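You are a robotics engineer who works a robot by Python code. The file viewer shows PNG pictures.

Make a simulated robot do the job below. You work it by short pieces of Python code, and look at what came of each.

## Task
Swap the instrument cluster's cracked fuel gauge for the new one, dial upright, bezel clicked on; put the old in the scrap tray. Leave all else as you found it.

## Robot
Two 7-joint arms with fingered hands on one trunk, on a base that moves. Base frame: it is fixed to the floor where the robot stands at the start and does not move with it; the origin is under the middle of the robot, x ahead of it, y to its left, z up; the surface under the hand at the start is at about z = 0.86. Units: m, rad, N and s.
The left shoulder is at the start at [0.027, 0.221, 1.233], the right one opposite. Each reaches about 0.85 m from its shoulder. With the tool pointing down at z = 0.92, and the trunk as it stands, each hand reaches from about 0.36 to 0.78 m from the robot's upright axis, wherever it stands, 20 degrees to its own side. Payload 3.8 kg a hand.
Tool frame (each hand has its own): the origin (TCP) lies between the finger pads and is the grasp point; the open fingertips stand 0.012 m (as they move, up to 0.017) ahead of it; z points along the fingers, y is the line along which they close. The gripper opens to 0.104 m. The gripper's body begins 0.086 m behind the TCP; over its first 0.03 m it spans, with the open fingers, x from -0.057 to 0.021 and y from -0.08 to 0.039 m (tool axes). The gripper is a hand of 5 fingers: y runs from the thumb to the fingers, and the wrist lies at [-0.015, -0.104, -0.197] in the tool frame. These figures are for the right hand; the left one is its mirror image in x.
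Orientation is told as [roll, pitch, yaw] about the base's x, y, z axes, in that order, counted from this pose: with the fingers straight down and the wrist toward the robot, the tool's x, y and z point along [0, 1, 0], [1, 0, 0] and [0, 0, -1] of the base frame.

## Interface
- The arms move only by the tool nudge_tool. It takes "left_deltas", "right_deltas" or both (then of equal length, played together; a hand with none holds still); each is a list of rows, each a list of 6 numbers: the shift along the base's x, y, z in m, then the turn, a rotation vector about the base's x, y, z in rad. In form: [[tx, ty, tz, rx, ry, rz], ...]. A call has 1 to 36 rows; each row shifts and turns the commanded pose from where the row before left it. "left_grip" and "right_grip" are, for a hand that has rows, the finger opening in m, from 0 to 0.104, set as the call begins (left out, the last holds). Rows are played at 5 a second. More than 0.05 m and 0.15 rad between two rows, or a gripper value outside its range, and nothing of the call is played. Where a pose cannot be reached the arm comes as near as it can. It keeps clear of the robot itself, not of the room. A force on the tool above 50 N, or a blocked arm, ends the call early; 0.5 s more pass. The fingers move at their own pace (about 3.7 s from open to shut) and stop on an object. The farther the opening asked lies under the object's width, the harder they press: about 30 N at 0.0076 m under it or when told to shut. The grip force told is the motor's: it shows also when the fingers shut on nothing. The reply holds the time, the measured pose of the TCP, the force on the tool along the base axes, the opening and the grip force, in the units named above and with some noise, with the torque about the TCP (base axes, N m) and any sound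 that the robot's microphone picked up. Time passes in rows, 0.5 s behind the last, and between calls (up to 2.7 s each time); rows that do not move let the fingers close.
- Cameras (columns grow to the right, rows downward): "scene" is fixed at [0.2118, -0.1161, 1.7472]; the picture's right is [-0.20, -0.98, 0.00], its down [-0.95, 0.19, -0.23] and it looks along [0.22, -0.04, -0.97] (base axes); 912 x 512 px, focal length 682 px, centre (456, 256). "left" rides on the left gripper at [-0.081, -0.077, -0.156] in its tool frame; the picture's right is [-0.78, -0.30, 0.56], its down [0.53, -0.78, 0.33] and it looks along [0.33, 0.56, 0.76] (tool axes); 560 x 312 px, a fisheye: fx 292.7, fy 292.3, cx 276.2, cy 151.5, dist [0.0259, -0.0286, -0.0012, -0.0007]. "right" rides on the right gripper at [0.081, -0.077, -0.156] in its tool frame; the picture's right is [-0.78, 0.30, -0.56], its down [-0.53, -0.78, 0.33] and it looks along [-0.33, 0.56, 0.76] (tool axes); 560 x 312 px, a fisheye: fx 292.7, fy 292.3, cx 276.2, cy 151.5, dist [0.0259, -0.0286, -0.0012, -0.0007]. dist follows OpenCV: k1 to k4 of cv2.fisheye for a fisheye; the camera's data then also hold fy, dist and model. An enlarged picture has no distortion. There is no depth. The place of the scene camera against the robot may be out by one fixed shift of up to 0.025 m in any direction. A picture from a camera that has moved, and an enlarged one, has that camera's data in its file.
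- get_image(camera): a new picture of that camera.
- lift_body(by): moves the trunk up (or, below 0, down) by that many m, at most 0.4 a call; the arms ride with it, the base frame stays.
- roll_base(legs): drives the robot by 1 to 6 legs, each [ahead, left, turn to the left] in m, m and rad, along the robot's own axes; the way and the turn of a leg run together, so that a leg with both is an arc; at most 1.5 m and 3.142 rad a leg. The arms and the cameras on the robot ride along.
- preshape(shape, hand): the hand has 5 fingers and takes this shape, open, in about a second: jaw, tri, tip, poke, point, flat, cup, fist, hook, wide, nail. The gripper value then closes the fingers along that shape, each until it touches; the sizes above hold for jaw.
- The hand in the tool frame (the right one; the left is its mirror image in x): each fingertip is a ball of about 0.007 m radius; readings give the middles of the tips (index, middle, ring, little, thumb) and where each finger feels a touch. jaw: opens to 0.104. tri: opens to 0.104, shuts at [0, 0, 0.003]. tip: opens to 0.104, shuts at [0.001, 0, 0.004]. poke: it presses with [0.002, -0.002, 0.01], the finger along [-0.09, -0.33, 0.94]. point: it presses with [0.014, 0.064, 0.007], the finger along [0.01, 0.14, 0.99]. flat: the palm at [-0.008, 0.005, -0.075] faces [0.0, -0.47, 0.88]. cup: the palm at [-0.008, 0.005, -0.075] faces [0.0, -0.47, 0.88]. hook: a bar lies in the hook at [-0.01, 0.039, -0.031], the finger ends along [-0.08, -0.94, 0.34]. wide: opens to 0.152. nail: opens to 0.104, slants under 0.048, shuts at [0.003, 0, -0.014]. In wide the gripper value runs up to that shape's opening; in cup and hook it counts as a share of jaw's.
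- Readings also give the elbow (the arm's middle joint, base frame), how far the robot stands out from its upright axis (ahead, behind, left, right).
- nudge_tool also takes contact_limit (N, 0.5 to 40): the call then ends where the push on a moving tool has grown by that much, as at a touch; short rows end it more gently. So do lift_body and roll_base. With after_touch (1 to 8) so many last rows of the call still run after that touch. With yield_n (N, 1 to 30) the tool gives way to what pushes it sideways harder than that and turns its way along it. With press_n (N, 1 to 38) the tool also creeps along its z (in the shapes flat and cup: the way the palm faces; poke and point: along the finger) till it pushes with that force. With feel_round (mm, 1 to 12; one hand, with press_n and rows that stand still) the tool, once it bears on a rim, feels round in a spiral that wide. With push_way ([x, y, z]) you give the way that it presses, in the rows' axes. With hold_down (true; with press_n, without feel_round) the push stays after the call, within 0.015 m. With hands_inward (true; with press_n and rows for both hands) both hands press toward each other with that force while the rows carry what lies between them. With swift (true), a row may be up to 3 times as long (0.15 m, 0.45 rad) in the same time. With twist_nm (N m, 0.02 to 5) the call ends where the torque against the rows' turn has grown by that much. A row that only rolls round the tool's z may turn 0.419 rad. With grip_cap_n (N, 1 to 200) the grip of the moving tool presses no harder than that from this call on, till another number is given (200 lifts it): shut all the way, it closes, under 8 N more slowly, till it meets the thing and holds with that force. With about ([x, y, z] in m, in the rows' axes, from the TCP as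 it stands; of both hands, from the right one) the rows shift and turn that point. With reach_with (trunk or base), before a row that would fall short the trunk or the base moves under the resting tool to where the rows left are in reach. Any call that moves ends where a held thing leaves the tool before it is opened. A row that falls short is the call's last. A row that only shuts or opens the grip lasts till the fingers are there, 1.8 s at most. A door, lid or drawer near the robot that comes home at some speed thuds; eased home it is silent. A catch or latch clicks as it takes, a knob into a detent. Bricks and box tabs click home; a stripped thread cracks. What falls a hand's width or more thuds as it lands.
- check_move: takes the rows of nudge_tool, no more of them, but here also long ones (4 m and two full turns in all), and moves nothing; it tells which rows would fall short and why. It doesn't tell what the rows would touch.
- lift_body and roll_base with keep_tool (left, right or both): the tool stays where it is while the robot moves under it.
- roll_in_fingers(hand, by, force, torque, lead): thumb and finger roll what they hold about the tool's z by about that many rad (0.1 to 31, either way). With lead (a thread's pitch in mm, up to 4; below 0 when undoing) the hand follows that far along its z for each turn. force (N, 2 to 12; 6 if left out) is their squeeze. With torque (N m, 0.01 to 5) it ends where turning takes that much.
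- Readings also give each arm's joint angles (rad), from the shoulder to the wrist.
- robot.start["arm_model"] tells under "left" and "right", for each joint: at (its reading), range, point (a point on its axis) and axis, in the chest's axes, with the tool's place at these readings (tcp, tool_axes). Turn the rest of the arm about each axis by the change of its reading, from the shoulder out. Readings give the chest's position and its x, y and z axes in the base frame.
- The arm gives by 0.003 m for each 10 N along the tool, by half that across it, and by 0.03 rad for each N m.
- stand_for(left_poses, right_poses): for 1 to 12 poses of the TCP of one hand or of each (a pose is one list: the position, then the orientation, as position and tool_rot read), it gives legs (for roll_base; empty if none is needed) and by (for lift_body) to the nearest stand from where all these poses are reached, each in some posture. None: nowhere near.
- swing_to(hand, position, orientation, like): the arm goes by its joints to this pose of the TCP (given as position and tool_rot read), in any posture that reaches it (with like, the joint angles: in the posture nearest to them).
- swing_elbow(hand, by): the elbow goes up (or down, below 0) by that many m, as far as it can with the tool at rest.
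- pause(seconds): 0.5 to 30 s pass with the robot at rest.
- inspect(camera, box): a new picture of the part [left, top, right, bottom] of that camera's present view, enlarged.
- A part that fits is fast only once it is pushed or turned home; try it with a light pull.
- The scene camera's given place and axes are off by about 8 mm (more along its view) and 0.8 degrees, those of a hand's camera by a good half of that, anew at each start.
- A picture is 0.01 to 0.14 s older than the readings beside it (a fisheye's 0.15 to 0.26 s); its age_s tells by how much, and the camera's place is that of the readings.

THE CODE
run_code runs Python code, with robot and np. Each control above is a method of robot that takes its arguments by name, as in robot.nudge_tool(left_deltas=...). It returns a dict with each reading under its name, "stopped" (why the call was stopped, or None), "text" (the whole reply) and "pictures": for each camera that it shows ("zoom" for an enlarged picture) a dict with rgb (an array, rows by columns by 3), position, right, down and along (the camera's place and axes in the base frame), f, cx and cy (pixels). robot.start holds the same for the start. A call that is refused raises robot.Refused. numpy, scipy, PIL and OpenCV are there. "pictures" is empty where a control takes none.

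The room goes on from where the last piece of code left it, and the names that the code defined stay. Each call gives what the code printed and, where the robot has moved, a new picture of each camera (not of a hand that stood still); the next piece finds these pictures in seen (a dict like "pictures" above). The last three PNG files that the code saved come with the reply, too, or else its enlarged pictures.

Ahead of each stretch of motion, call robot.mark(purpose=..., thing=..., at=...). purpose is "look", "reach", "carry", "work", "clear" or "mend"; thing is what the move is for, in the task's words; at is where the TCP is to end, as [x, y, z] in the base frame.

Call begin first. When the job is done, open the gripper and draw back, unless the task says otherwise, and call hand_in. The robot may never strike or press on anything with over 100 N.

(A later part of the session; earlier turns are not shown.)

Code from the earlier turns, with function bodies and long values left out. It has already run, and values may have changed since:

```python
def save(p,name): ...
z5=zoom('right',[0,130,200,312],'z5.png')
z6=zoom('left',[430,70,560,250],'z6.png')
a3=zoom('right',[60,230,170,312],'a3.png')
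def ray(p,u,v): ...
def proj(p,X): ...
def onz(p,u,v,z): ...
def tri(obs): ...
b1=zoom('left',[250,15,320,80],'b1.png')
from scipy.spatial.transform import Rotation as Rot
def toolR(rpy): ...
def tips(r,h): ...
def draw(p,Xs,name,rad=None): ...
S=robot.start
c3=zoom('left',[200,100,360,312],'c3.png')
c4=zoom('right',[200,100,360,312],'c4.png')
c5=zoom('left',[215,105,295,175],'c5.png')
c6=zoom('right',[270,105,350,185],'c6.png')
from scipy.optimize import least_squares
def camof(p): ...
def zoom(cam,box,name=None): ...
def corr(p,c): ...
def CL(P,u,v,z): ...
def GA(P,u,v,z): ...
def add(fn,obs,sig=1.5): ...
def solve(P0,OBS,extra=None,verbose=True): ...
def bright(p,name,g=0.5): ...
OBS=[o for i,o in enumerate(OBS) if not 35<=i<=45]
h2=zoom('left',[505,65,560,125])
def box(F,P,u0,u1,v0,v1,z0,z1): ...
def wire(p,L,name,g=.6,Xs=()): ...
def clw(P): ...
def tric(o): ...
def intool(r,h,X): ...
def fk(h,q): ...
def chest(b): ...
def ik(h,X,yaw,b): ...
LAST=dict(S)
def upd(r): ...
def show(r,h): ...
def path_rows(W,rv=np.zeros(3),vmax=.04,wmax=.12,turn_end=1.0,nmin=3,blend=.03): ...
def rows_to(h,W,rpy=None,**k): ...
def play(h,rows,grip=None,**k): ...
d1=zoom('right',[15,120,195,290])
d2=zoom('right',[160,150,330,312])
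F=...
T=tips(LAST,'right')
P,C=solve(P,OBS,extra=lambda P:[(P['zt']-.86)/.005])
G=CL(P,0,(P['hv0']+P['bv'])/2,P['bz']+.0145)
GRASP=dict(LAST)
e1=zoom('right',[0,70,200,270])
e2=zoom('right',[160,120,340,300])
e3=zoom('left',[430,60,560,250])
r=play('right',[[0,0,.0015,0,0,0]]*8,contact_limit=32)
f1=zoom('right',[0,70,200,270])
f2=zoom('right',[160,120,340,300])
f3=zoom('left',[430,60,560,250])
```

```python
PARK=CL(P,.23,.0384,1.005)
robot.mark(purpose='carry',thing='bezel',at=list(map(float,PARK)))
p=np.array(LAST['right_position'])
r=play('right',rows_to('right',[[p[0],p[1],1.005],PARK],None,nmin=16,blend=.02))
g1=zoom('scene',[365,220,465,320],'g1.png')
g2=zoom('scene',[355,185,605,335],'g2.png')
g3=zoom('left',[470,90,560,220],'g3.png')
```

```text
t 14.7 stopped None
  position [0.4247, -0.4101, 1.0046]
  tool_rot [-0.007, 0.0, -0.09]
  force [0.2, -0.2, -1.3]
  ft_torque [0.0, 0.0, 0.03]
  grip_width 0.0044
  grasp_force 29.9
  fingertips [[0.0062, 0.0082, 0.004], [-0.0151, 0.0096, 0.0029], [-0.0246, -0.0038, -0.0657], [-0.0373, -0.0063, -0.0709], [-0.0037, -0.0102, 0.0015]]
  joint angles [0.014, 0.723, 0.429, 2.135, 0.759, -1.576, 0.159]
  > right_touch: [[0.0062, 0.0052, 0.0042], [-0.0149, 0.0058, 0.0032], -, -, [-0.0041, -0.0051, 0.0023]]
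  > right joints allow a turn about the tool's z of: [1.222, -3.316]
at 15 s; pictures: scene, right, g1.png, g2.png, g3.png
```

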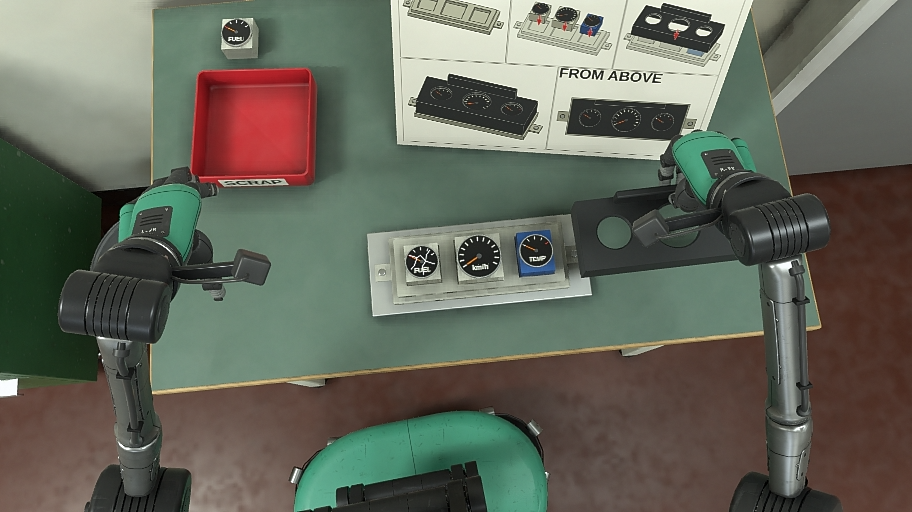

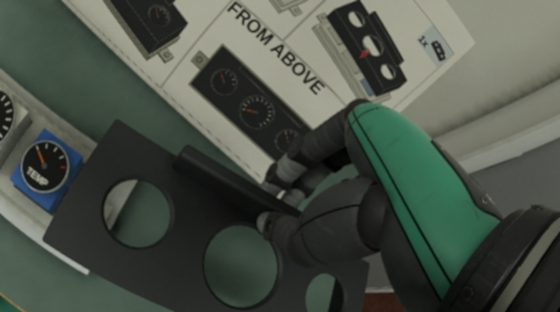

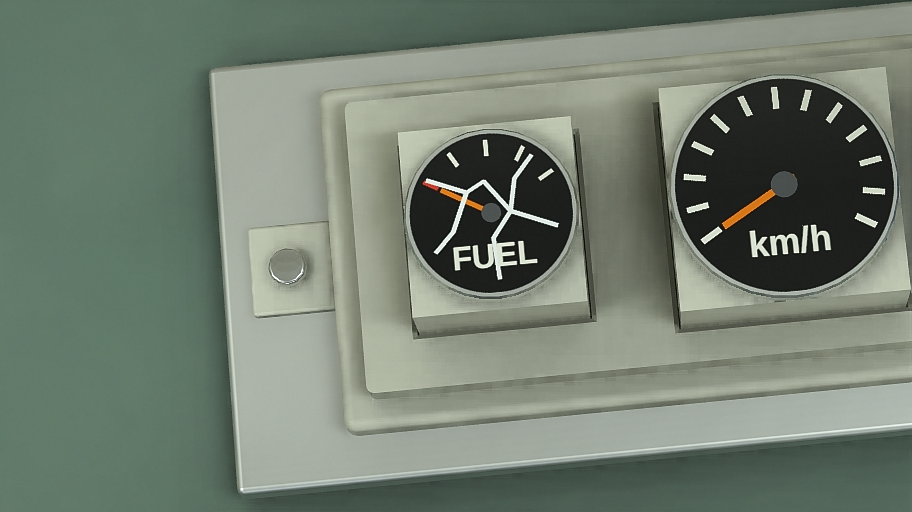

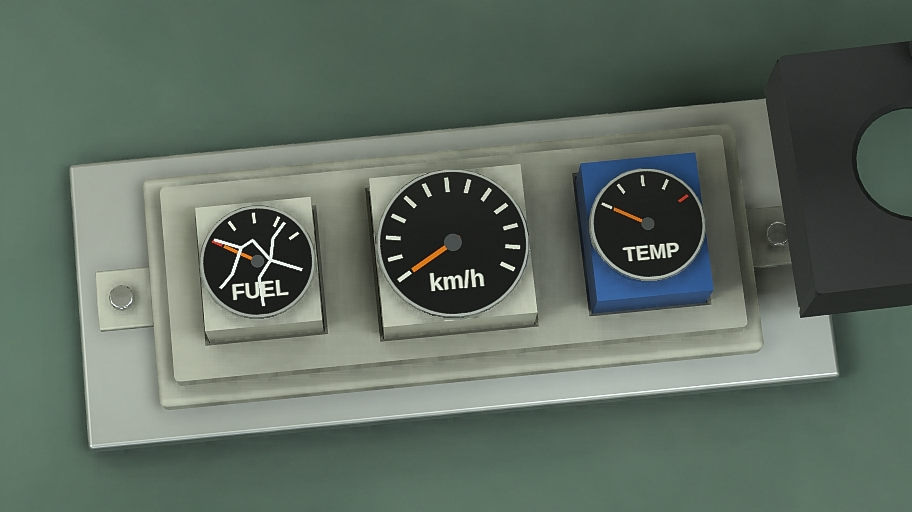

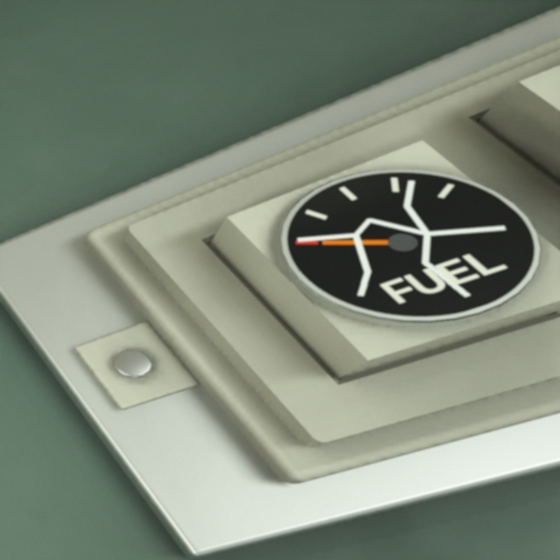

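```python
P.update(oz=.913,dz=.895,du=.110,dv=.038,ku=.0235,kv=.0255,k0=-.074)
for n,(a,b) in dict(FL=(-1,1),NL=(-1,-1),FR=(1,1),NR=(1,-1)).items():
    F['o'+n]=lambda P,a=a,b=b:CL(P,P['fu']+a*P['gh'],P['hv']+b*P['gv'],P['oz'])
    F['d'+n]=lambda P,a=a,b=b:CL(P,a*P['du'],b*P['dv'],P['dz'])
    F['k'+n]=lambda P,a=a,b=b:CL(P,P['k0']+a*P['ku'],b*P['kv'],P['dz'])
add(F['oFL'],[(g1,398,132),(g3,227,216)]);add(F['oFR'],[(g1,571,116),(g3,423,141)]);add(F['oNL'],[(g1,412,317),(g3,368,361)]);add(F['oNR'],[(g1,587,301)])
add(F['fuel'],[(g1,491,213),(g3,403,242),(e1,447,323),(f1,441,327)],1)
add(F['spd'],[(e2,260,415),(f2,233,414)],1);add(F['temp'],[(e2,497,531),(f2,461,524)],1)
add(F['pFL'],[(e1,352,153),(f1,352,165)]);add(F['pNL'],[(e1,90,404),(f1,108,404)])
add(F['bFL'],[(e1,413,165)]);add(F['bNL'],[(e1,205,394)])
add(F['dFL'],[(g1,345,102),(g3,126,226)],2);add(F['dNL'],[(g1,366,394),(g3,316,445)],2);add(F['dFR'],[(g2,722,135)],2);add(F['dNR'],[(g2,748,326)],2)
add(F['kNL'],[(g1,413,338),(g3,337,384)],1.5);add(F['kNR'],[(g1,597,321)],1.5);add(F['kFR'],[(g1,579,128)],1.5);add(F['kFL'],[(g3,203,239)],1.5)
P,C=solve(P,OBS,extra=lambda P:[(P['zt']-.86)/.005])
print(CL(P,P['fu'],P['hv'],P['oz']))
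i1=zoom('right',[0,70,200,270]);bright(i1,'e1.png',.6)
i2=zoom('right',[160,120,340,300]);bright(i2,'e2.png',.6)
```

```text
cost 41.75673411827952 268
{'scene': array([ 0.0017, -0.0165, -0.0213, -0.0056, -0.0105, -0.0055]), 'left': array([-0.0071, -0.0053, -0.005 , -0.0087, -0.0076, -0.0031]), 'right': array([ 0.0026, -0.0031,  0.0023, -0.0003, -0.0027,  0.0033])}
{'cx': (0.4096, 0.0007), 'cy': (-0.1783, 0.0007), 'yaw': (-0.093, 0.0022), 'zt': (0.8566, 0.0032), 'pu': (0.1472, 0.0004), 'pv': (0.0571, 0.0002), 'pz': (0.8692, 0.0017), 'bu': (0.1147, 0.0003), 'bv': (0.0428, 0.0002), 'bz': (0.9223, 0.0014), 'hz': (0.9174, 0.0011), 'fu': (-0.074, 0.0002), 'tu': (0.0737, 0.0003), 'hv': (0.0001, 0.0001), 'pinu': (0.1299, 0.0004), 'pinz': (0.8783, 0.0019), 'gx': (0.8067, 0.0025), 'gy': (0.0983, 0.0011), 'gyaw': (-0.151, 0.0054), 'gh': (0.022, 0.0001), 'gz': (0.8849, 0.003), 'gdz': (0.8894, 0.003), 'hu': (0.0696, 0.0003), 'hv0': (0.0341, 0.0004), 'hoz': (0.9459, 0.0017), 'lbz': (0.8819, 0.002), 'su': (-0.0002, 0.0002), 'gv': (0.024, 0.0001), 'oz': (0.9128, 0.0013), 'dz': (0.8927, 0.0015), 'du': (0.1106, 0.0004), 'dv': (0.0385, 0.0003), 'ku': (0.0236, 0.0002), 'kv': (0.0254, 0.0002), 'k0': (-0.0739, 0.0003)}
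[(12, 'left', array([198., 190.]), array([-1.7,  1.1])), (64, 'right', array([425., 260.]), array([ 0.3, -2.5])), (65, 'right', array([203., 358.]), array([-0.2, -3.2])), (66, 'right', array([424., 459.]), array([ 0.3, -3.3])), (68, 'right', array([103., 339.]), array([-0.2, -1.5])), (70, 'right', array([210., 330.]), array([ 0.2, -1.8])), (86, 'right', array([260., 415.]), array([-2.2,  0.2])), (87, 'right', array([233., 414.]), array([2.6, 1.1])), (88, 'right', array([497., 531.]), array([-3.3, -0.1])), (89, 'right', array([461., 524.]), array([2.9, 1.3]))]
[ 0.4166 -0.1047  0.9128]
at 15 s; pictures: e1.png, e2.png
```

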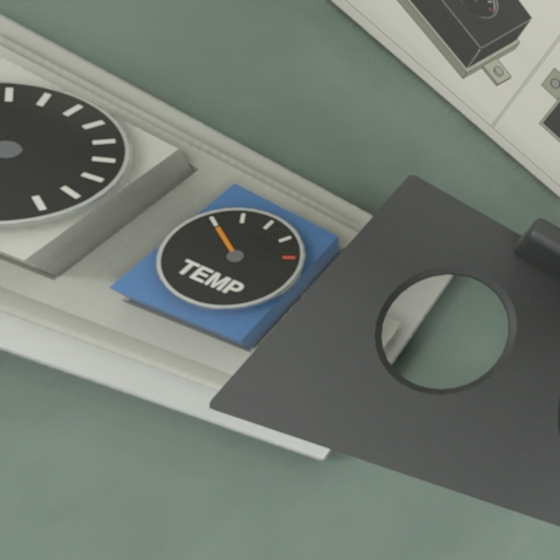

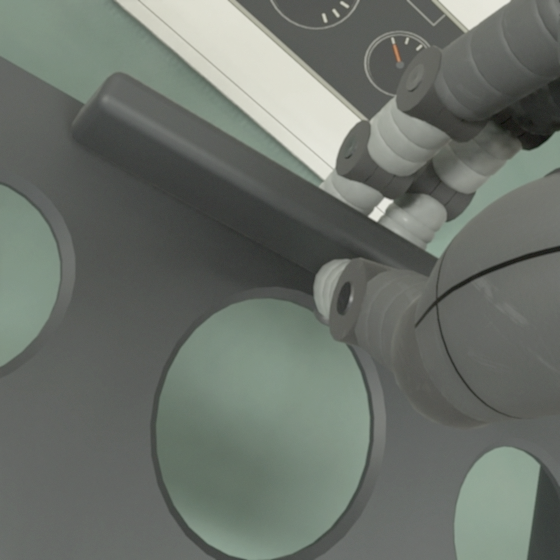

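```python
OLD=CL(P,P['fu'],P['hv'],P['oz']-.005)
NEW=GA(P,0,0,P['gz']-.005)
b=[.026,-.017,-.5]
for n,h,X,y in (('old','left',OLD,P['yaw']),('oldup','left',OLD+[0,0,.06],P['yaw']),('new','left',NEW,P['gyaw']),('hood','right',G,P['yaw']),('park','right',PARK,P['yaw'])):
    print('  ',n,*ik(h,X,y,b))
robot.mark(purpose='reach',thing='cracked fuel gauge',at=list(map(float,OLD)))
r=upd(robot.preshape(shape='tri',hand='left'))
r=upd(robot.roll_base(legs=[[.03,-.01,-.5]],keep_tool='right'));print(r['text'])
rv=Rot.from_matrix(toolR([0,0,P['yaw']])@toolR(LAST['left_tool_rot']).T).as_rotvec()
up=np.array([0,0,.06])
print(robot.check_move(left_deltas=[list(OLD+up-LAST['left_position'])+list(rv),list(-up)+[0,0,0],list(up)+[0,0,0],list(NEW-OLD)+[0,0,P['gyaw']-P['yaw']],list(-up)+[0,0,0]])['text'])
```

```text
old 0.0 [ 0.01  0.08 -0.52  2.27 -0.47 -1.75  0.75] [0.171 0.166 0.94 ]
   oldup 0.0 [ 0.08 -0.09 -0.48  2.34 -0.58 -1.88  0.54] [0.165 0.114 0.944]
   new 0.0 [ 0.74  0.45  0.08  1.01  0.26 -1.1   0.06] [0.383 0.187 1.047]
   hood 0.0 [ 0.65  0.21 -0.89  1.9   0.26 -1.53  0.59] [ 0.082 -0.341  1.001]
   park 0.0 [ 0.69  0.52 -0.42  1.85  0.69 -1.52  0.17] [ 0.034 -0.425  1.039]
time: 20.6
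left_position: [0.4807, -0.132, 1.0502]
left_tool_rot: [0.0, -0.001, -0.497]
left_force: [-0.1, 0.5, -0.3]
left_ft_torque: [0.0, -0.01, -0.02]
left_grip_width: 0.1022
left_grasp_force: 0.0
left_shape: tri
left_fingertips: [[-0.0074, 0.0583, 0.0033], [0.0083, 0.0588, 0.0039], [0.0253, -0.0067, -0.0551], [0.0367, -0.0076, -0.0613], [0.0, -0.0603, 0.0016]]
left_joint angles: [0.529, 0.113, -0.346, 2.203, 0.051, -1.997, 0.382]
left_elbow: [0.3058, 0.108, 0.9852]
right_position: [0.4262, -0.41, 1.0031]
right_tool_rot: [-0.002, 0.003, -0.088]
right_force: [-1.0, 0.0, -0.5]
right_ft_torque: [-0.05, -0.01, -0.03]
right_grip_width: 0.0026
right_grasp_force: 29.9
right_shape: tri
right_fingertips: [[0.0128, 0.0069, 0.0041], [-0.0094, 0.0095, 0.0037], [-0.0246, -0.0038, -0.0657], [-0.0373, -0.0063, -0.0709], [0.0008, -0.0098, 0.0021]]
right_touch: [[0.0119, 0.0025, 0.0038], [-0.0094, 0.0058, 0.0037], -, -, [-0.0002, -0.005, 0.0032]]
right_joint angles: [0.668, 0.471, -0.38, 1.845, 0.653, -1.546, 0.131]
right_elbow: [0.037, -0.4161, 1.0304]
trunk travel left (down, up): [-0.307, 0.149]
robot x, y, heading: [0.0273, -0.0148, -0.494]
stands out: [0.591, 0.36, 0.353, 0.418]
chest position: [0.0164, -0.012, 1.2347]
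chest axes: [[0.8777, -0.4753, -0.0606], [0.4762, 0.8793, 0.0], [0.0533, -0.0289, 0.9982]]
every row is in reach
left fingertips at the last pose, as now bent (base frame): [[0.862, 0.081, 0.876], [0.866, 0.098, 0.875], [0.803, 0.124, 0.935], [0.804, 0.135, 0.941], [0.747, 0.107, 0.878]]
at 21 s; pictures: scene, left
```

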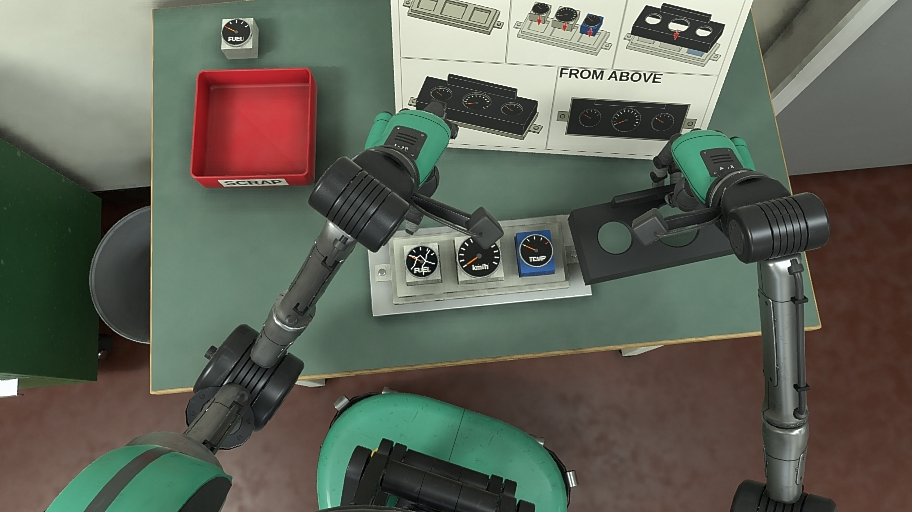

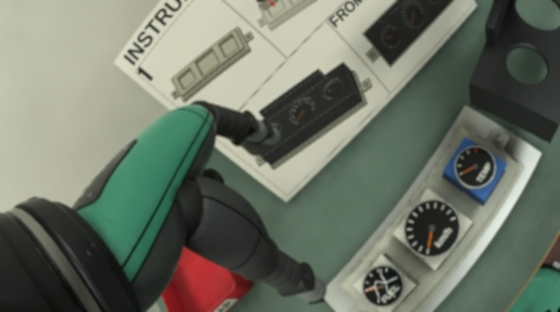

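```python
j1=zoom('right',[0,70,200,270]);bright(j1,'e1.png',.6)
j2=zoom('right',[160,120,340,300]);bright(j2,'e2.png',.6)
j3=zoom('left',[340,110,545,312],'j3.png')
q=corr(j3,C['left'])
for n in ('fuel','spd','temp','pFR','pNR'): print(n,proj(q,F[n](P)))
```

```text
fuel [ 78.0674 335.4467]
spd [155.2047 246.5423]
temp [237.3246 151.8952]
pFR [217.7835  51.9865]
pNR [427.9881 129.8956]
at 21 s; pictures: e1.png, e2.png, j3.png
```

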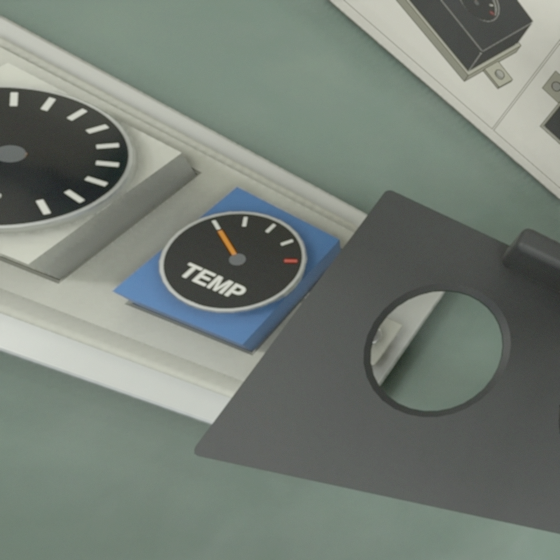

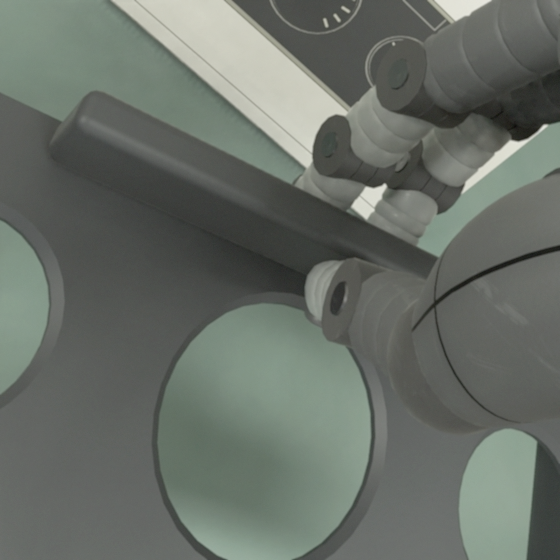

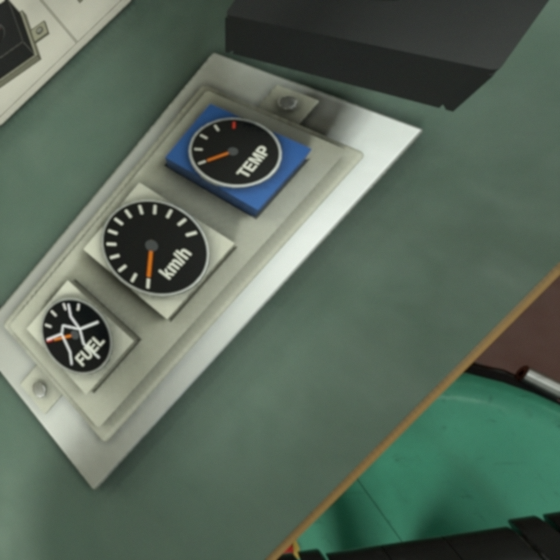

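```python
add(F['fuel'],[(j3,74,335)],1);add(F['spd'],[(j3,151.5,245)],1);add(F['temp'],[(j3,233,151)],1);add(F['pFR'],[(j3,213,53)]);add(F['pNR'],[(j3,422,129)]);add(F['pNL'],[(j3,95,489)]);add(F['pinL'],[(j3,39,389)]);add(F['pinR'],[(j3,287,102)])
r=play('left',rows_to('left',[OLD+[0,0,.08],OLD+[0,0,.035]],[0,0,P['yaw']],nmin=10,turn_end=.85),grip=.068)
print(r['right_fingertips'],r['left_elbow'])
k1=zoom('left',[220,130,400,300],'k1.png')
k2=zoom('left',[360,80,560,280],'k2.png')
for p in (k1,k2):
    q=corr(p,C['left'])
    for n in ('fuel','spd','temp','oFL','oNL','oFR','pFR','pNR'): print(n,proj(q,F[n](P)))
T=tips(LAST,'left');print([proj(corr(k1,C['left']),t) for t in T])
```

```text
t 22.9 stopped None
  position [0.4158, -0.1061, 0.9417]
  tool_rot [0.0, 0.001, -0.097]
  force [-0.2, -0.1, 0.8]
  ft_torque [0.05, 0.01, -0.01]
  grip_width 0.0687
  grasp_force 0.1
  fingertips [[-0.0087, 0.0415, 0.0037], [0.0083, 0.0407, 0.0043], [0.0253, -0.0067, -0.0551], [0.0364, -0.0081, -0.0612], [0.0004, -0.0424, 0.0034]]
  joint angles [0.632, 0.634, -0.972, 2.314, 0.206, -1.955, 1.426]
  > right_touch: [[0.0113, 0.0065, 0.0033], [-0.0113, 0.0046, 0.0033], -, -, [0.0031, -0.0057, 0.0041]]
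  > left joints allow a turn about the tool's z of: [4.712, 0.0]
[[0.0105, 0.0096, 0.0036], [-0.0117, 0.0077, 0.0036], [-0.0246, -0.0038, -0.0657], [-0.0373, -0.0063, -0.0709], [0.0027, -0.0092, 0.0025]] [0.3589, 0.2284, 1.0317]
fuel [250.1775 250.3137]
spd [502.8849 108.2933]
temp [835.4257 -78.5932]
oFL [170.2329 213.8922]
oNL [222.8986 372.1754]
oFR [292.0188 139.8933]
pFR [ 957.3736 -309.0701]
pNR [1493.767    19.5451]
fuel [-76.9215 291.5929]
spd [ 50.786  219.8218]
temp [218.838  125.3773]
oFL [-117.3221  273.187 ]
oNL [-90.7071 353.1766]
oFR [-55.7767 235.7911]
pFR [280.4652   8.9041]
pNR [551.5356 174.9723]
[array([192.4402,  85.8679]), array([146.7781, 120.5622]), array([-28.8898, 273.9478]), array([-90.2481, 301.2288]), array([275.7752, 411.362 ])]
at 23 s; pictures: scene, left, k1.png, k2.png
```

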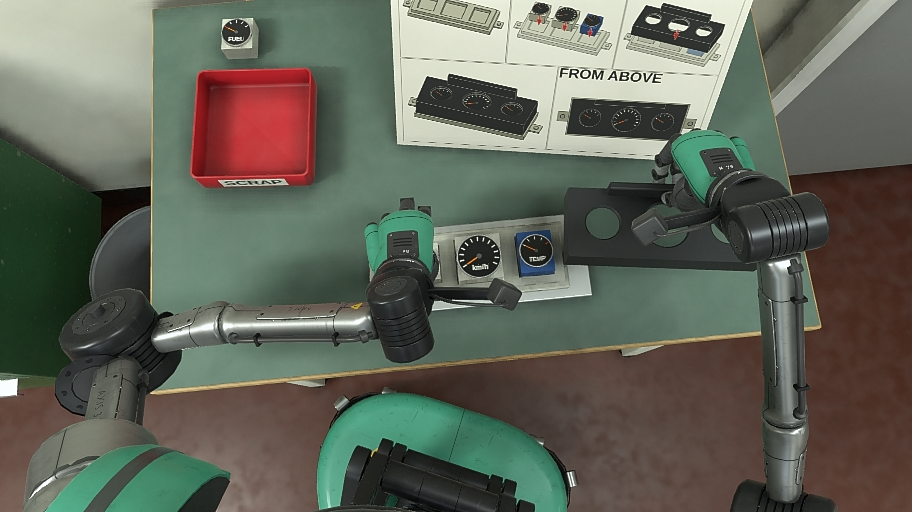

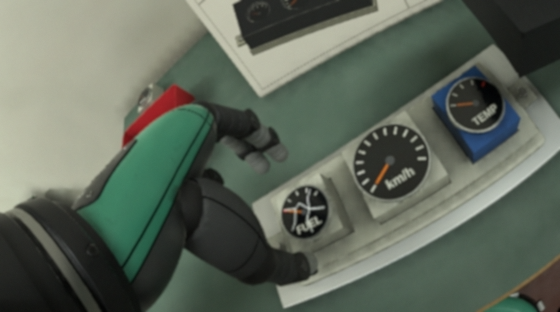

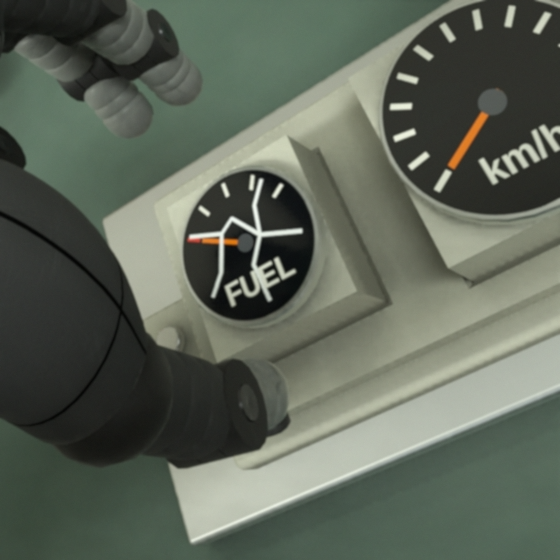

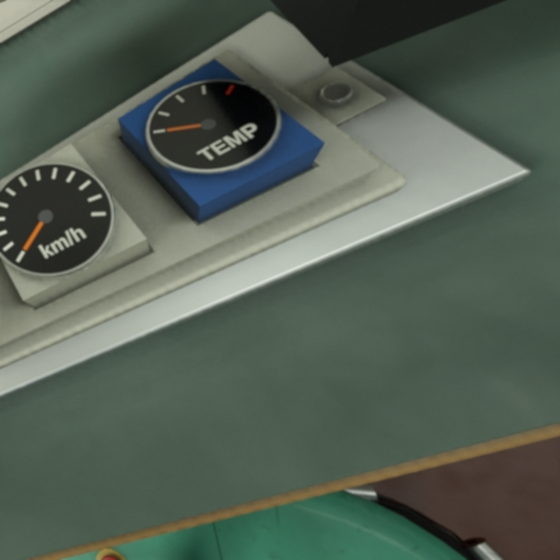

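```python
def camtool(p,h,r=None):
    r=r or LAST;R=toolR(r[h+'_tool_rot'])
    return R.T@(p['position']-np.array(r[h+'_position'])),R.T@p['right'],R.T@p['along']
print(camtool(k1,'left'))
l1=zoom('right',[0,70,200,270]);bright(l1,'e1.png',.6)
l2=zoom('right',[160,120,340,300]);bright(l2,'e2.png',.6)
print(camtool(l1,'right'),camtool(e1,'right',GRASP))
l3=zoom('scene',[550,165,770,285]);bright(l3,'e3.png',.6)
```

```text
(array([-0.081 , -0.0771, -0.1556]), array([-0.7762, -0.2935,  0.558 ]), array([0.3365, 0.5556, 0.7603]))
(array([ 0.0816, -0.0783, -0.1576]), array([-0.777 ,  0.296 , -0.5556]), array([-0.3329,  0.5559,  0.7616])) (array([ 0.081 , -0.077 , -0.1546]), array([-0.7758,  0.2957, -0.5573]), array([-0.3346,  0.5562,  0.7608]))
at 23 s; pictures: e1.png, e2.png, e3.png
```

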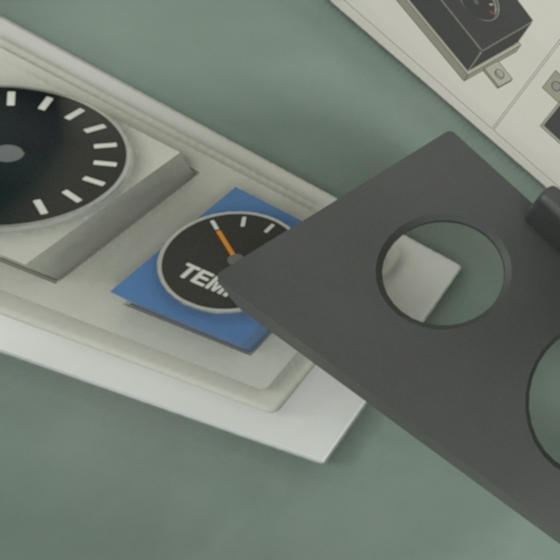

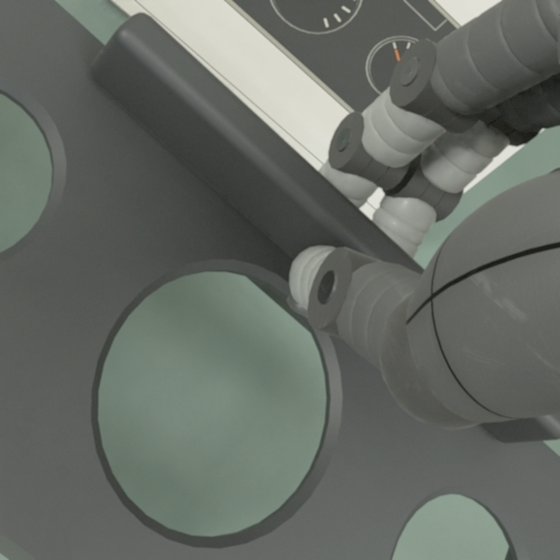

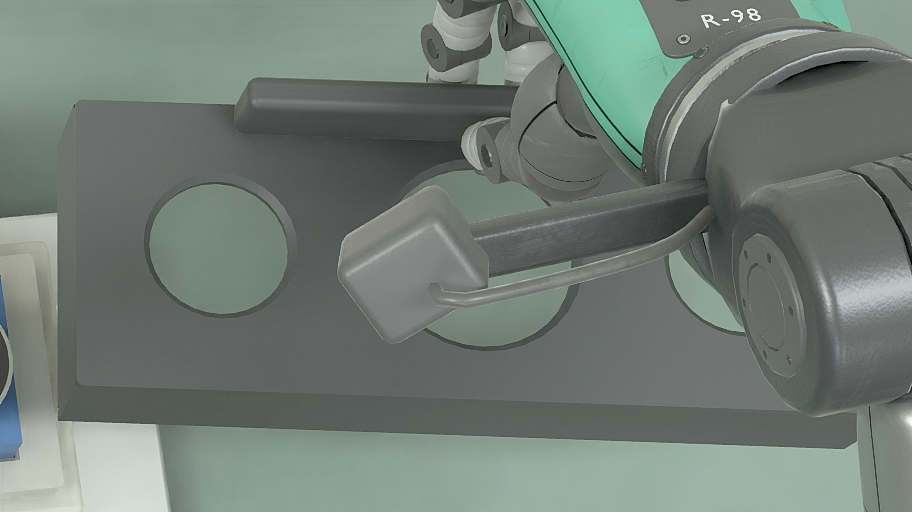

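```python
import time
print(j1['position'],l1['position'],i1['position'])
add(F['fuel'],[(k1,245,242.5)],1);add(F['spd'],[(k1,492,102),(k2,45.5,216.5)],1);add(F['temp'],[(k2,208,125)],1)
add(F['oFL'],[(k1,166,208)],2);add(F['oFR'],[(k1,288,135)],2);add(F['oNR'],[(k1,356,291)],2);add(F['kNR'],[(k1,391,305)],2);add(F['kFR'],[(k1,317,148)],2)
add(F['pFL'],[(k1,103,220)]);add(F['pNL'],[(k1,192,543)]);add(F['pFR'],[(k2,270,11)],2);add(F['pNR'],[(k2,531,172)],3)
add(lambda P,X=T[0]:X,[(k1,178,82)],6);add(lambda P,X=T[1]:X,[(k1,130,114)],6)
def vkey(p): return (p['cam'],)+tuple(np.round(p['position'],5))
def solve(P0,OBS,extra=None,verbose=True):
    keys=list(P0);views=sorted({vkey(o[1]) for o in OBS if o[1]['cam']!='scene'});nv=len(views)
    vi=[views.index(vkey(o[1])) if o[1]['cam']!='scene' else nv for o in OBS]
    ci=[('scene','left','right').index(o[1]['cam']) for o in OBS]
    M=np.array([[o[1]['right'],o[1]['down'],o[1]['along']] for o in OBS]);O=np.array([o[1]['position'] for o in OBS])
    f=np.array([o[1]['f'] for o in OBS]);cc=np.array([[o[1]['cx'],o[1]['cy']] for o in OBS]);UV=np.array([o[2] for o in OBS]);sg=np.array([o[3] for o in OBS])
    n0=18+6*nv;p0=np.array([P0[k] for k in keys]);cache={}
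    def res(x):
        Cc=x[:18].reshape(3,6);V=np.vstack([x[18:n0].reshape(-1,6),np.zeros(6)]);P=dict(zip(keys,x[n0:]))
        kb=x[n0:].tobytes()
        if cache.get('k')!=kb: cache['k']=kb;cache['X']=np.array([o[0](P) for o in OBS])
        c=Cc[ci]+V[vi]
        d=np.einsum('nij,nj->ni',M,cache['X']-O)-c[:,:3]
        d=Rot.from_rotvec(-c[:,3:]).apply(d)
        r=((cc+f[:,None]*d[:,:2]/d[:,2:]-UV)/sg[:,None]).ravel()
        return np.r_[r,Cc[0,:3]/.015,Cc[0,3:]/.012,Cc[1:,:3].ravel()/.005,Cc[1:,3:].ravel()/.008,V[:-1,:3].ravel()/.0012,V[:-1,3:].ravel()/.002,(x[n0:]-p0)/.3,(P['zt']-.86)/.005]
    s=least_squares(res,np.r_[C['scene'],C['left'],C['right'],np.zeros(6*nv),p0],loss='soft_l1',f_scale=2,x_scale=.01)
    x=s.x;P=dict(zip(keys,map(float,x[n0:])));Cn=dict(scene=x[:6],left=x[6:12],right=x[12:18]);sd=np.sqrt(np.diag(np.linalg.inv(s.jac.T@s.jac)))
    global VW
    VW=dict(zip(views,x[18:n0].reshape(-1,6)))
    if verbose:
        print('cost',s.cost,len(s.fun));print(Cn)
        for k,v in VW.items(): print(k[0],np.array(k[1:]),v)
        print({k:(round(P[k],4),round(float(e),4)) for k,e in zip(keys,sd[n0:])})
        rr=s.fun[:2*len(OBS)].reshape(-1,2)
        print([(i,OBS[i][1]['cam'],OBS[i][2],rr[i].round(1)) for i in range(len(OBS)) if np.abs(rr[i]).max()>1.5])
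    return P,Cn
t0=time.time();P,C=solve(P,OBS);print(time.time()-t0)
OLD=CL(P,P['fu'],P['hv'],P['oz']-.005);print(OLD,GA(P,0,0,P['gz']-.005))
```

```text
[ 0.356  -0.3213  1.1606] [ 0.356  -0.3211  1.1606] [ 0.3555 -0.3232  1.1592]
cost 32.80200443756268 362
{'scene': array([ 0.0024, -0.0148, -0.0217, -0.0034, -0.0109, -0.0037]), 'left': array([-0.0055, -0.0035, -0.0044, -0.0022, -0.0071, -0.0035]), 'right': array([ 0.0023, -0.0028,  0.0042, -0.0007, -0.0026,  0.0054])}
left [ 0.3314 -0.1793  1.0974] [ 0.0007  0.0006 -0.0027 -0.0001  0.0007 -0.0002]
left [ 0.3722 -0.1675  1.2038] [ 0.0008  0.0001 -0.0001  0.0009  0.001   0.0006]
left [0.3746 0.0314 1.2042] [-0.0014 -0.0005  0.0005 -0.0005 -0.001   0.0002]
left [0.3748 0.0312 1.2039] [-0.0005 -0.0004  0.0012 -0.0004 -0.0012 -0.0008]
right [ 0.3768 -0.0931  1.1042] [ 0.0004  0.0001 -0.0003 -0.      0.0001 -0.0003]
right [ 0.3772 -0.0939  1.135 ] [-0.0001 -0.0008  0.0001  0.0004 -0.0001  0.0001]
right [ 0.3772 -0.0931  1.0919] [-0.0007  0.0001  0.0006 -0.0002 -0.0004  0.0008]
right [ 0.4232 -0.2561  1.2581] [ 0.0006  0.0004 -0.0002 -0.0002  0.0002 -0.0002]
{'cx': (0.4104, 0.0007), 'cy': (-0.1788, 0.0005), 'yaw': (-0.0951, 0.002), 'zt': (0.8573, 0.0026), 'pu': (0.1477, 0.0004), 'pv': (0.0573, 0.0002), 'pz': (0.8666, 0.0016), 'bu': (0.1152, 0.0003), 'bv': (0.0429, 0.0002), 'bz': (0.9199, 0.0015), 'hz': (0.9148, 0.0013), 'fu': (-0.0741, 0.0002), 'tu': (0.074, 0.0003), 'hv': (0.0001, 0.0001), 'pinu': (0.1303, 0.0004), 'pinz': (0.8758, 0.0018), 'gx': (0.8079, 0.0023), 'gy': (0.0976, 0.0011), 'gyaw': (-0.1527, 0.0051), 'gh': (0.0221, 0.0001), 'gz': (0.8856, 0.0025), 'gdz': (0.89, 0.0025), 'hu': (0.0698, 0.0003), 'hv0': (0.0341, 0.0004), 'hoz': (0.9435, 0.0018), 'lbz': (0.8794, 0.002), 'su': (-0.0001, 0.0002), 'gv': (0.024, 0.0001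), 'oz': (0.9103, 0.0014), 'dz': (0.8903, 0.0015), 'du': (0.1109, 0.0004), 'dv': (0.0386, 0.0003), 'ku': (0.0236, 0.0002), 'kv': (0.0255, 0.0002), 'k0': (-0.0742, 0.0003)}
[(12, 'left', array([198., 190.]), array([-1.8,  1. ]))]
0.16862797737121582
[ 0.4175 -0.105   0.9053] [0.8079 0.0976 0.8806]
at 23 s; pictures: none, as the robot has not moved
```

```python
MOUNT={}
for h in ('left','right'):
    p=S['pictures'][h];R=toolR(S[h+'_tool_rot']);U,_,Vt=np.linalg.svd(R.T@np.array([p['right'],p['down'],p['along']]).T)
    MOUNT[h]=(np.array([.081 if h=='right' else -.081,-.077,-.156]),U@Vt)
def fromtool(p,pos,rot):
    q=dict(p);R=toolR(rot);t,M=MOUNT[p['cam']];q['position']=np.array(pos)+R@t;q['right'],q['down'],q['along']=(R@M).T;return q
RD={}
for p in (z5,a3,c4,c6): RD[id(p)]=(S['right_position'],S['right_tool_rot'])
for p in (z6,b1,c3,c5): RD[id(p)]=(S['left_position'],S['left_tool_rot'])
for p in (d1,d2): RD[id(p)]=([0.4473,-0.1818,0.978],[0.003,-0.001,-0.1])
for p in (e1,e2): RD[id(p)]=(GRASP['right_position'],GRASP['right_tool_rot'])
for p in (f1,f2): RD[id(p)]=([0.4473,-0.1826,0.949],[-0.007,0.0,-0.09])
RD[id(g3)]=([0.4551,0.1147,1.0506],[0.001,-0.001,-0.001]);RD[id(j3)]=([0.4807,-0.132,1.0502],[0,-.001,-.497])
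for p in (k1,k2): RD[id(p)]=(LAST['left_position'],LAST['left_tool_rot'])
OBS2=[(fn,p if p['cam']=='scene' else fromtool(p,*RD[id(p)]),uv,s) for fn,p,uv,s in OBS]
P2,C2=solve(P,OBS2)
print(CL(P2,P2['fu'],P2['hv'],P2['oz']-.005),GA(P2,0,0,P2['gz']-.005))
```

```text
Traceback (most recent call last):
  File "code24", line 16, in <module>
    OBS2=[(fn,p if p['cam']=='scene' else fromtool(p,*RD[id(p)]),uv,s) for fn,p,uv,s in OBS]
                                                      ~~^^^^^^^
KeyError: 140021224225472
at 23 s; pictures: none, as the robot has not moved
```

```python
RD[id(h2)]=(S['left_position'],S['left_tool_rot'])
OBS2=[(fn,p if p['cam']=='scene' else fromtool(p,*RD[id(p)]),uv,s) for fn,p,uv,s in OBS]
P2,C2=solve(P,OBS2)
print(CL(P2,P2['fu'],P2['hv'],P2['oz']-.005),GA(P2,0,0,P2['gz']-.005))
```

```text
cost 32.63796542510094 362
{'scene': array([ 0.0024, -0.0146, -0.0225, -0.0031, -0.0109, -0.0029]), 'left': array([-0.0029, -0.0022, -0.0043, -0.0023, -0.0076, -0.0035]), 'right': array([ 0.0015, -0.0024,  0.004 , -0.0012, -0.0016,  0.0057])}
left [ 0.3315 -0.1793  1.0978] [-0.0016 -0.0005 -0.0021  0.0002 -0.0009 -0.0008]
left [ 0.3743 -0.1664  1.2061] [ 0.0012 -0.0002  0.0004  0.0009  0.0008 -0.    ]
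left [0.3777 0.0336 1.2068] [-0.0002  0.0003  0.0004 -0.0006 -0.0001  0.0009]
left [0.3779 0.0336 1.2064] [ 0.0003  0.0003  0.0006 -0.0007 -0.0002 -0.0002]
right [ 0.3772 -0.0931  1.0934] [-0.0007  0.0001  0.0024 -0.0002  0.0003  0.0011]
right [ 0.378  -0.0939  1.1044] [-0.0003  0.0001 -0.0005 -0.     -0.0005  0.0001]
right [ 0.3786 -0.094   1.1342] [ 0.0006 -0.0006 -0.0006  0.0005 -0.     -0.0005]
right [ 0.4238 -0.2567  1.2582] [ 0.0005  0.0003 -0.0004 -0.0003  0.0001 -0.0003]
{'cx': (0.4105, 0.0007), 'cy': (-0.1789, 0.0005), 'yaw': (-0.0961, 0.002), 'zt': (0.856, 0.0027), 'pu': (0.148, 0.0004), 'pv': (0.0574, 0.0002), 'pz': (0.8657, 0.0016), 'bu': (0.1154, 0.0003), 'bv': (0.043, 0.0002), 'bz': (0.9192, 0.0015), 'hz': (0.914, 0.0013), 'fu': (-0.0743, 0.0002), 'tu': (0.0742, 0.0003), 'hv': (0.0001, 0.0001), 'pinu': (0.1306, 0.0004), 'pinz': (0.875, 0.0018), 'gx': (0.8094, 0.0024), 'gy': (0.0978, 0.0011), 'gyaw': (-0.1535, 0.0051), 'gh': (0.0221, 0.0001), 'gz': (0.8843, 0.0025), 'gdz': (0.8888, 0.0025), 'hu': (0.0699, 0.0003), 'hv0': (0.0342, 0.0004), 'hoz': (0.9428, 0.0018), 'lbz': (0.8785, 0.002), 'su': (-0.0001, 0.0002), 'gv': (0.0241, 0.0001), 'oz': (0.9094, 0.0014), 'dz': (0.8894, 0.0015), 'du': (0.1111, 0.0004), 'dv': (0.0387, 0.0003), 'ku': (0.0236, 0.0002), 'kv': (0.0256, 0.0002), 'k0': (-0.0744, 0.0003)}
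[(12, 'left', array([198., 190.]), array([-1.8,  1. ]))]
[ 0.4177 -0.1049  0.9044] [0.8094 0.0978 0.8793]
at 23 s; pictures: none, as the robot has not moved
```

```python
OLD=np.array([.4176,-.105,.9052])
rows=rows_to('left',[OLD],[0,0,P['yaw']],nmin=6)
r=upd(robot.nudge_tool(left_deltas=rows,right_deltas=[[0]*6]*len(rows),left_grip=.062,right_grip=0.0,grip_cap_n=15,contact_limit=6));show(r,'left');print(r['right_fingertips'],r['right_grasp_force'])
m0=zoom('right',[0,70,200,270]);bright(m0,'e0.png',.6)
if not r['stopped']:
    r=play('left',[[0]*6]*2,grip=0.0,grip_cap_n=15);print(r['right_fingertips'],r['right_grasp_force'])
GOLD=dict(LAST)
m1=zoom('left',[230,130,410,300],'m1.png')
m2=zoom('right',[0,70,200,270]);bright(m2,'e1.png',.6)
m3=zoom('left',[360,60,560,260])
```

```text
t 25.1 stopped None
  position [0.4179, -0.1044, 0.9077]
  tool_rot [0.0, 0.0, -0.088]
  force [-0.5, -0.2, 0.3]
  ft_torque [0.0, 0.0, 0.0]
  grip_width 0.0631
  grasp_force 0.1
  fingertips [[-0.0087, 0.0377, 0.0045], [0.0087, 0.0378, 0.0041], [0.0243, -0.0072, -0.0566], [0.0367, -0.0075, -0.0624], [0.0003, -0.0388, 0.0032]]
  joint angles [0.574, 0.653, -1.012, 2.262, 0.143, -1.861, 1.454]
  > right_touch: [[0.0084, 0.0035, 0.0044], [-0.0092, 0.0062, 0.0043], -, -, [-0.0002, -0.0049, 0.0029]]
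  > left joints allow a turn about the tool's z of: [4.712, -0.175]
  > right joints allow a turn about the tool's z of: [1.571, -2.269]
[[0.0077, 0.0086, 0.0044], [-0.0089, 0.0098, 0.0034], [-0.0246, -0.0038, -0.0657], [-0.0373, -0.0063, -0.0709], [-0.0007, -0.0093, 0.0023]] 15.0
t 26.9 stopped None
  position [0.4184, -0.1041, 0.9075]
  tool_rot [0.0, 0.0, -0.09]
  force [1.0, -0.8, 0.6]
  ft_torque [0.0, 0.0, -0.03]
  grip_width 0.0413
  grasp_force 14.3
  fingertips [[-0.0077, 0.0274, 0.0045], [0.009, 0.0275, 0.0037], [0.0238, -0.0079, -0.0631], [0.0365, -0.0084, -0.0684], [0.0, -0.0307, 0.0034]]
  joint angles [0.572, 0.654, -1.012, 2.262, 0.143, -1.859, 1.454]
  > left_mean force: [0.45, -0.06, -0.01]
  > left_touch: [[-0.008, 0.0225, 0.0037], [0.009, 0.0223, 0.0037], -, -, [0.0001, -0.0258, 0.0033]]
  > right_mean force: [-0.15, -0.05, -0.67]
  > right_touch: [[0.0078, 0.0041, 0.004], [-0.009, 0.0047, 0.0031], -, -, [0.0009, -0.0063, 0.0031]]
  > left joints allow a turn about the tool's z of: [4.712, -0.175]
[[0.0096, 0.0085, 0.0037], [-0.0089, 0.0098, 0.0034], [-0.0246, -0.0038, -0.0657], [-0.0373, -0.0063, -0.0709], [-0.0014, -0.0108, 0.0032]] 14.9
at 27 s; pictures: scene, left, e0.png, m1.png, e1.png
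```

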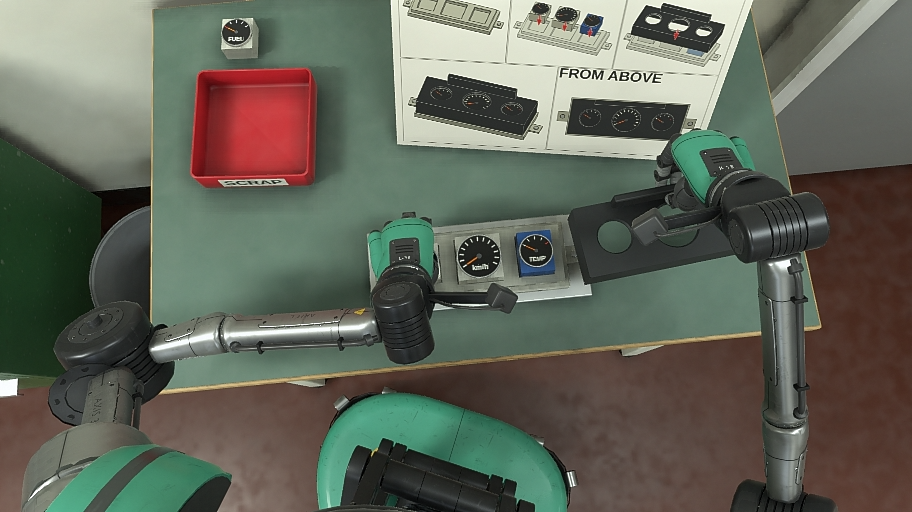

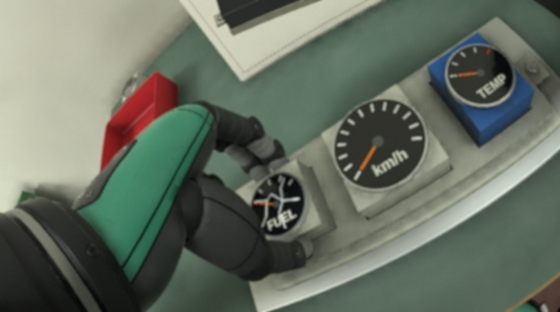

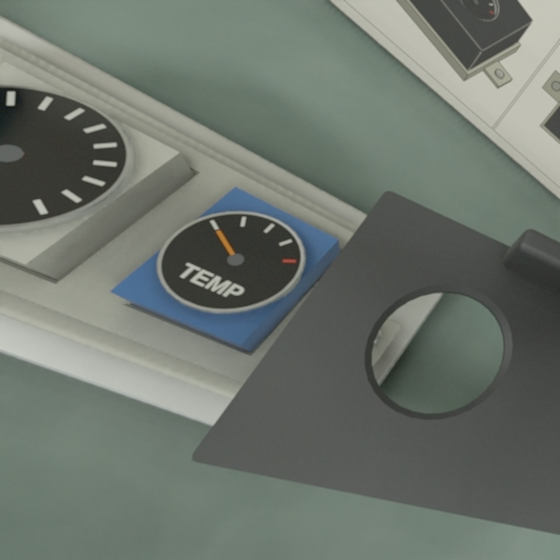

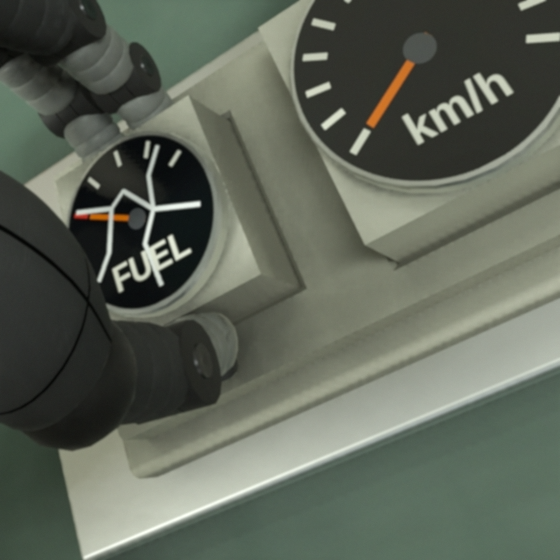

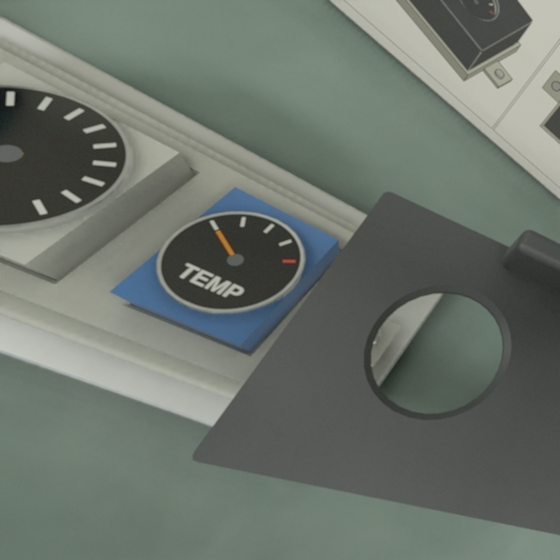

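```python
robot.mark(purpose='work',thing='cracked fuel gauge',at=[.418,-.104,.925])
r=play('left',[[0,0,d,0,0,0] for d in (.0015,.002,.002,.003,.004,.005)],contact_limit=22)
n1=zoom('left',[230,130,410,300],'m1.png')
```

```text
t 28.5 stopped None
  position [0.4169, -0.1049, 0.9225]
  tool_rot [0.0, 0.0, -0.09]
  force [0.0, -0.1, -0.6]
  ft_torque [0.04, -0.01, -0.02]
  grip_width 0.0411
  grasp_force 15.4
  fingertips [[-0.0077, 0.0274, 0.0045], [0.009, 0.0275, 0.0037], [0.0245, -0.0053, -0.0659], [0.0366, -0.0053, -0.0697], [0.0, -0.0307, 0.0034]]
  joint angles [0.592, 0.644, -0.988, 2.29, 0.166, -1.906, 1.438]
  > left_touch: [[-0.0078, 0.0211, 0.0038], [0.0086, 0.0222, 0.0041], -, -, [-0.0005, -0.0257, 0.0027]]
  > right_touch: [[0.0079, 0.0045, 0.0038], [-0.0097, 0.0048, 0.0037], -, -, [-0.0004, -0.0066, 0.0033]]
  > left joints allow a turn about the tool's z of: [4.712, -0.175]
at 28 s; pictures: scene, left, m1.png
```

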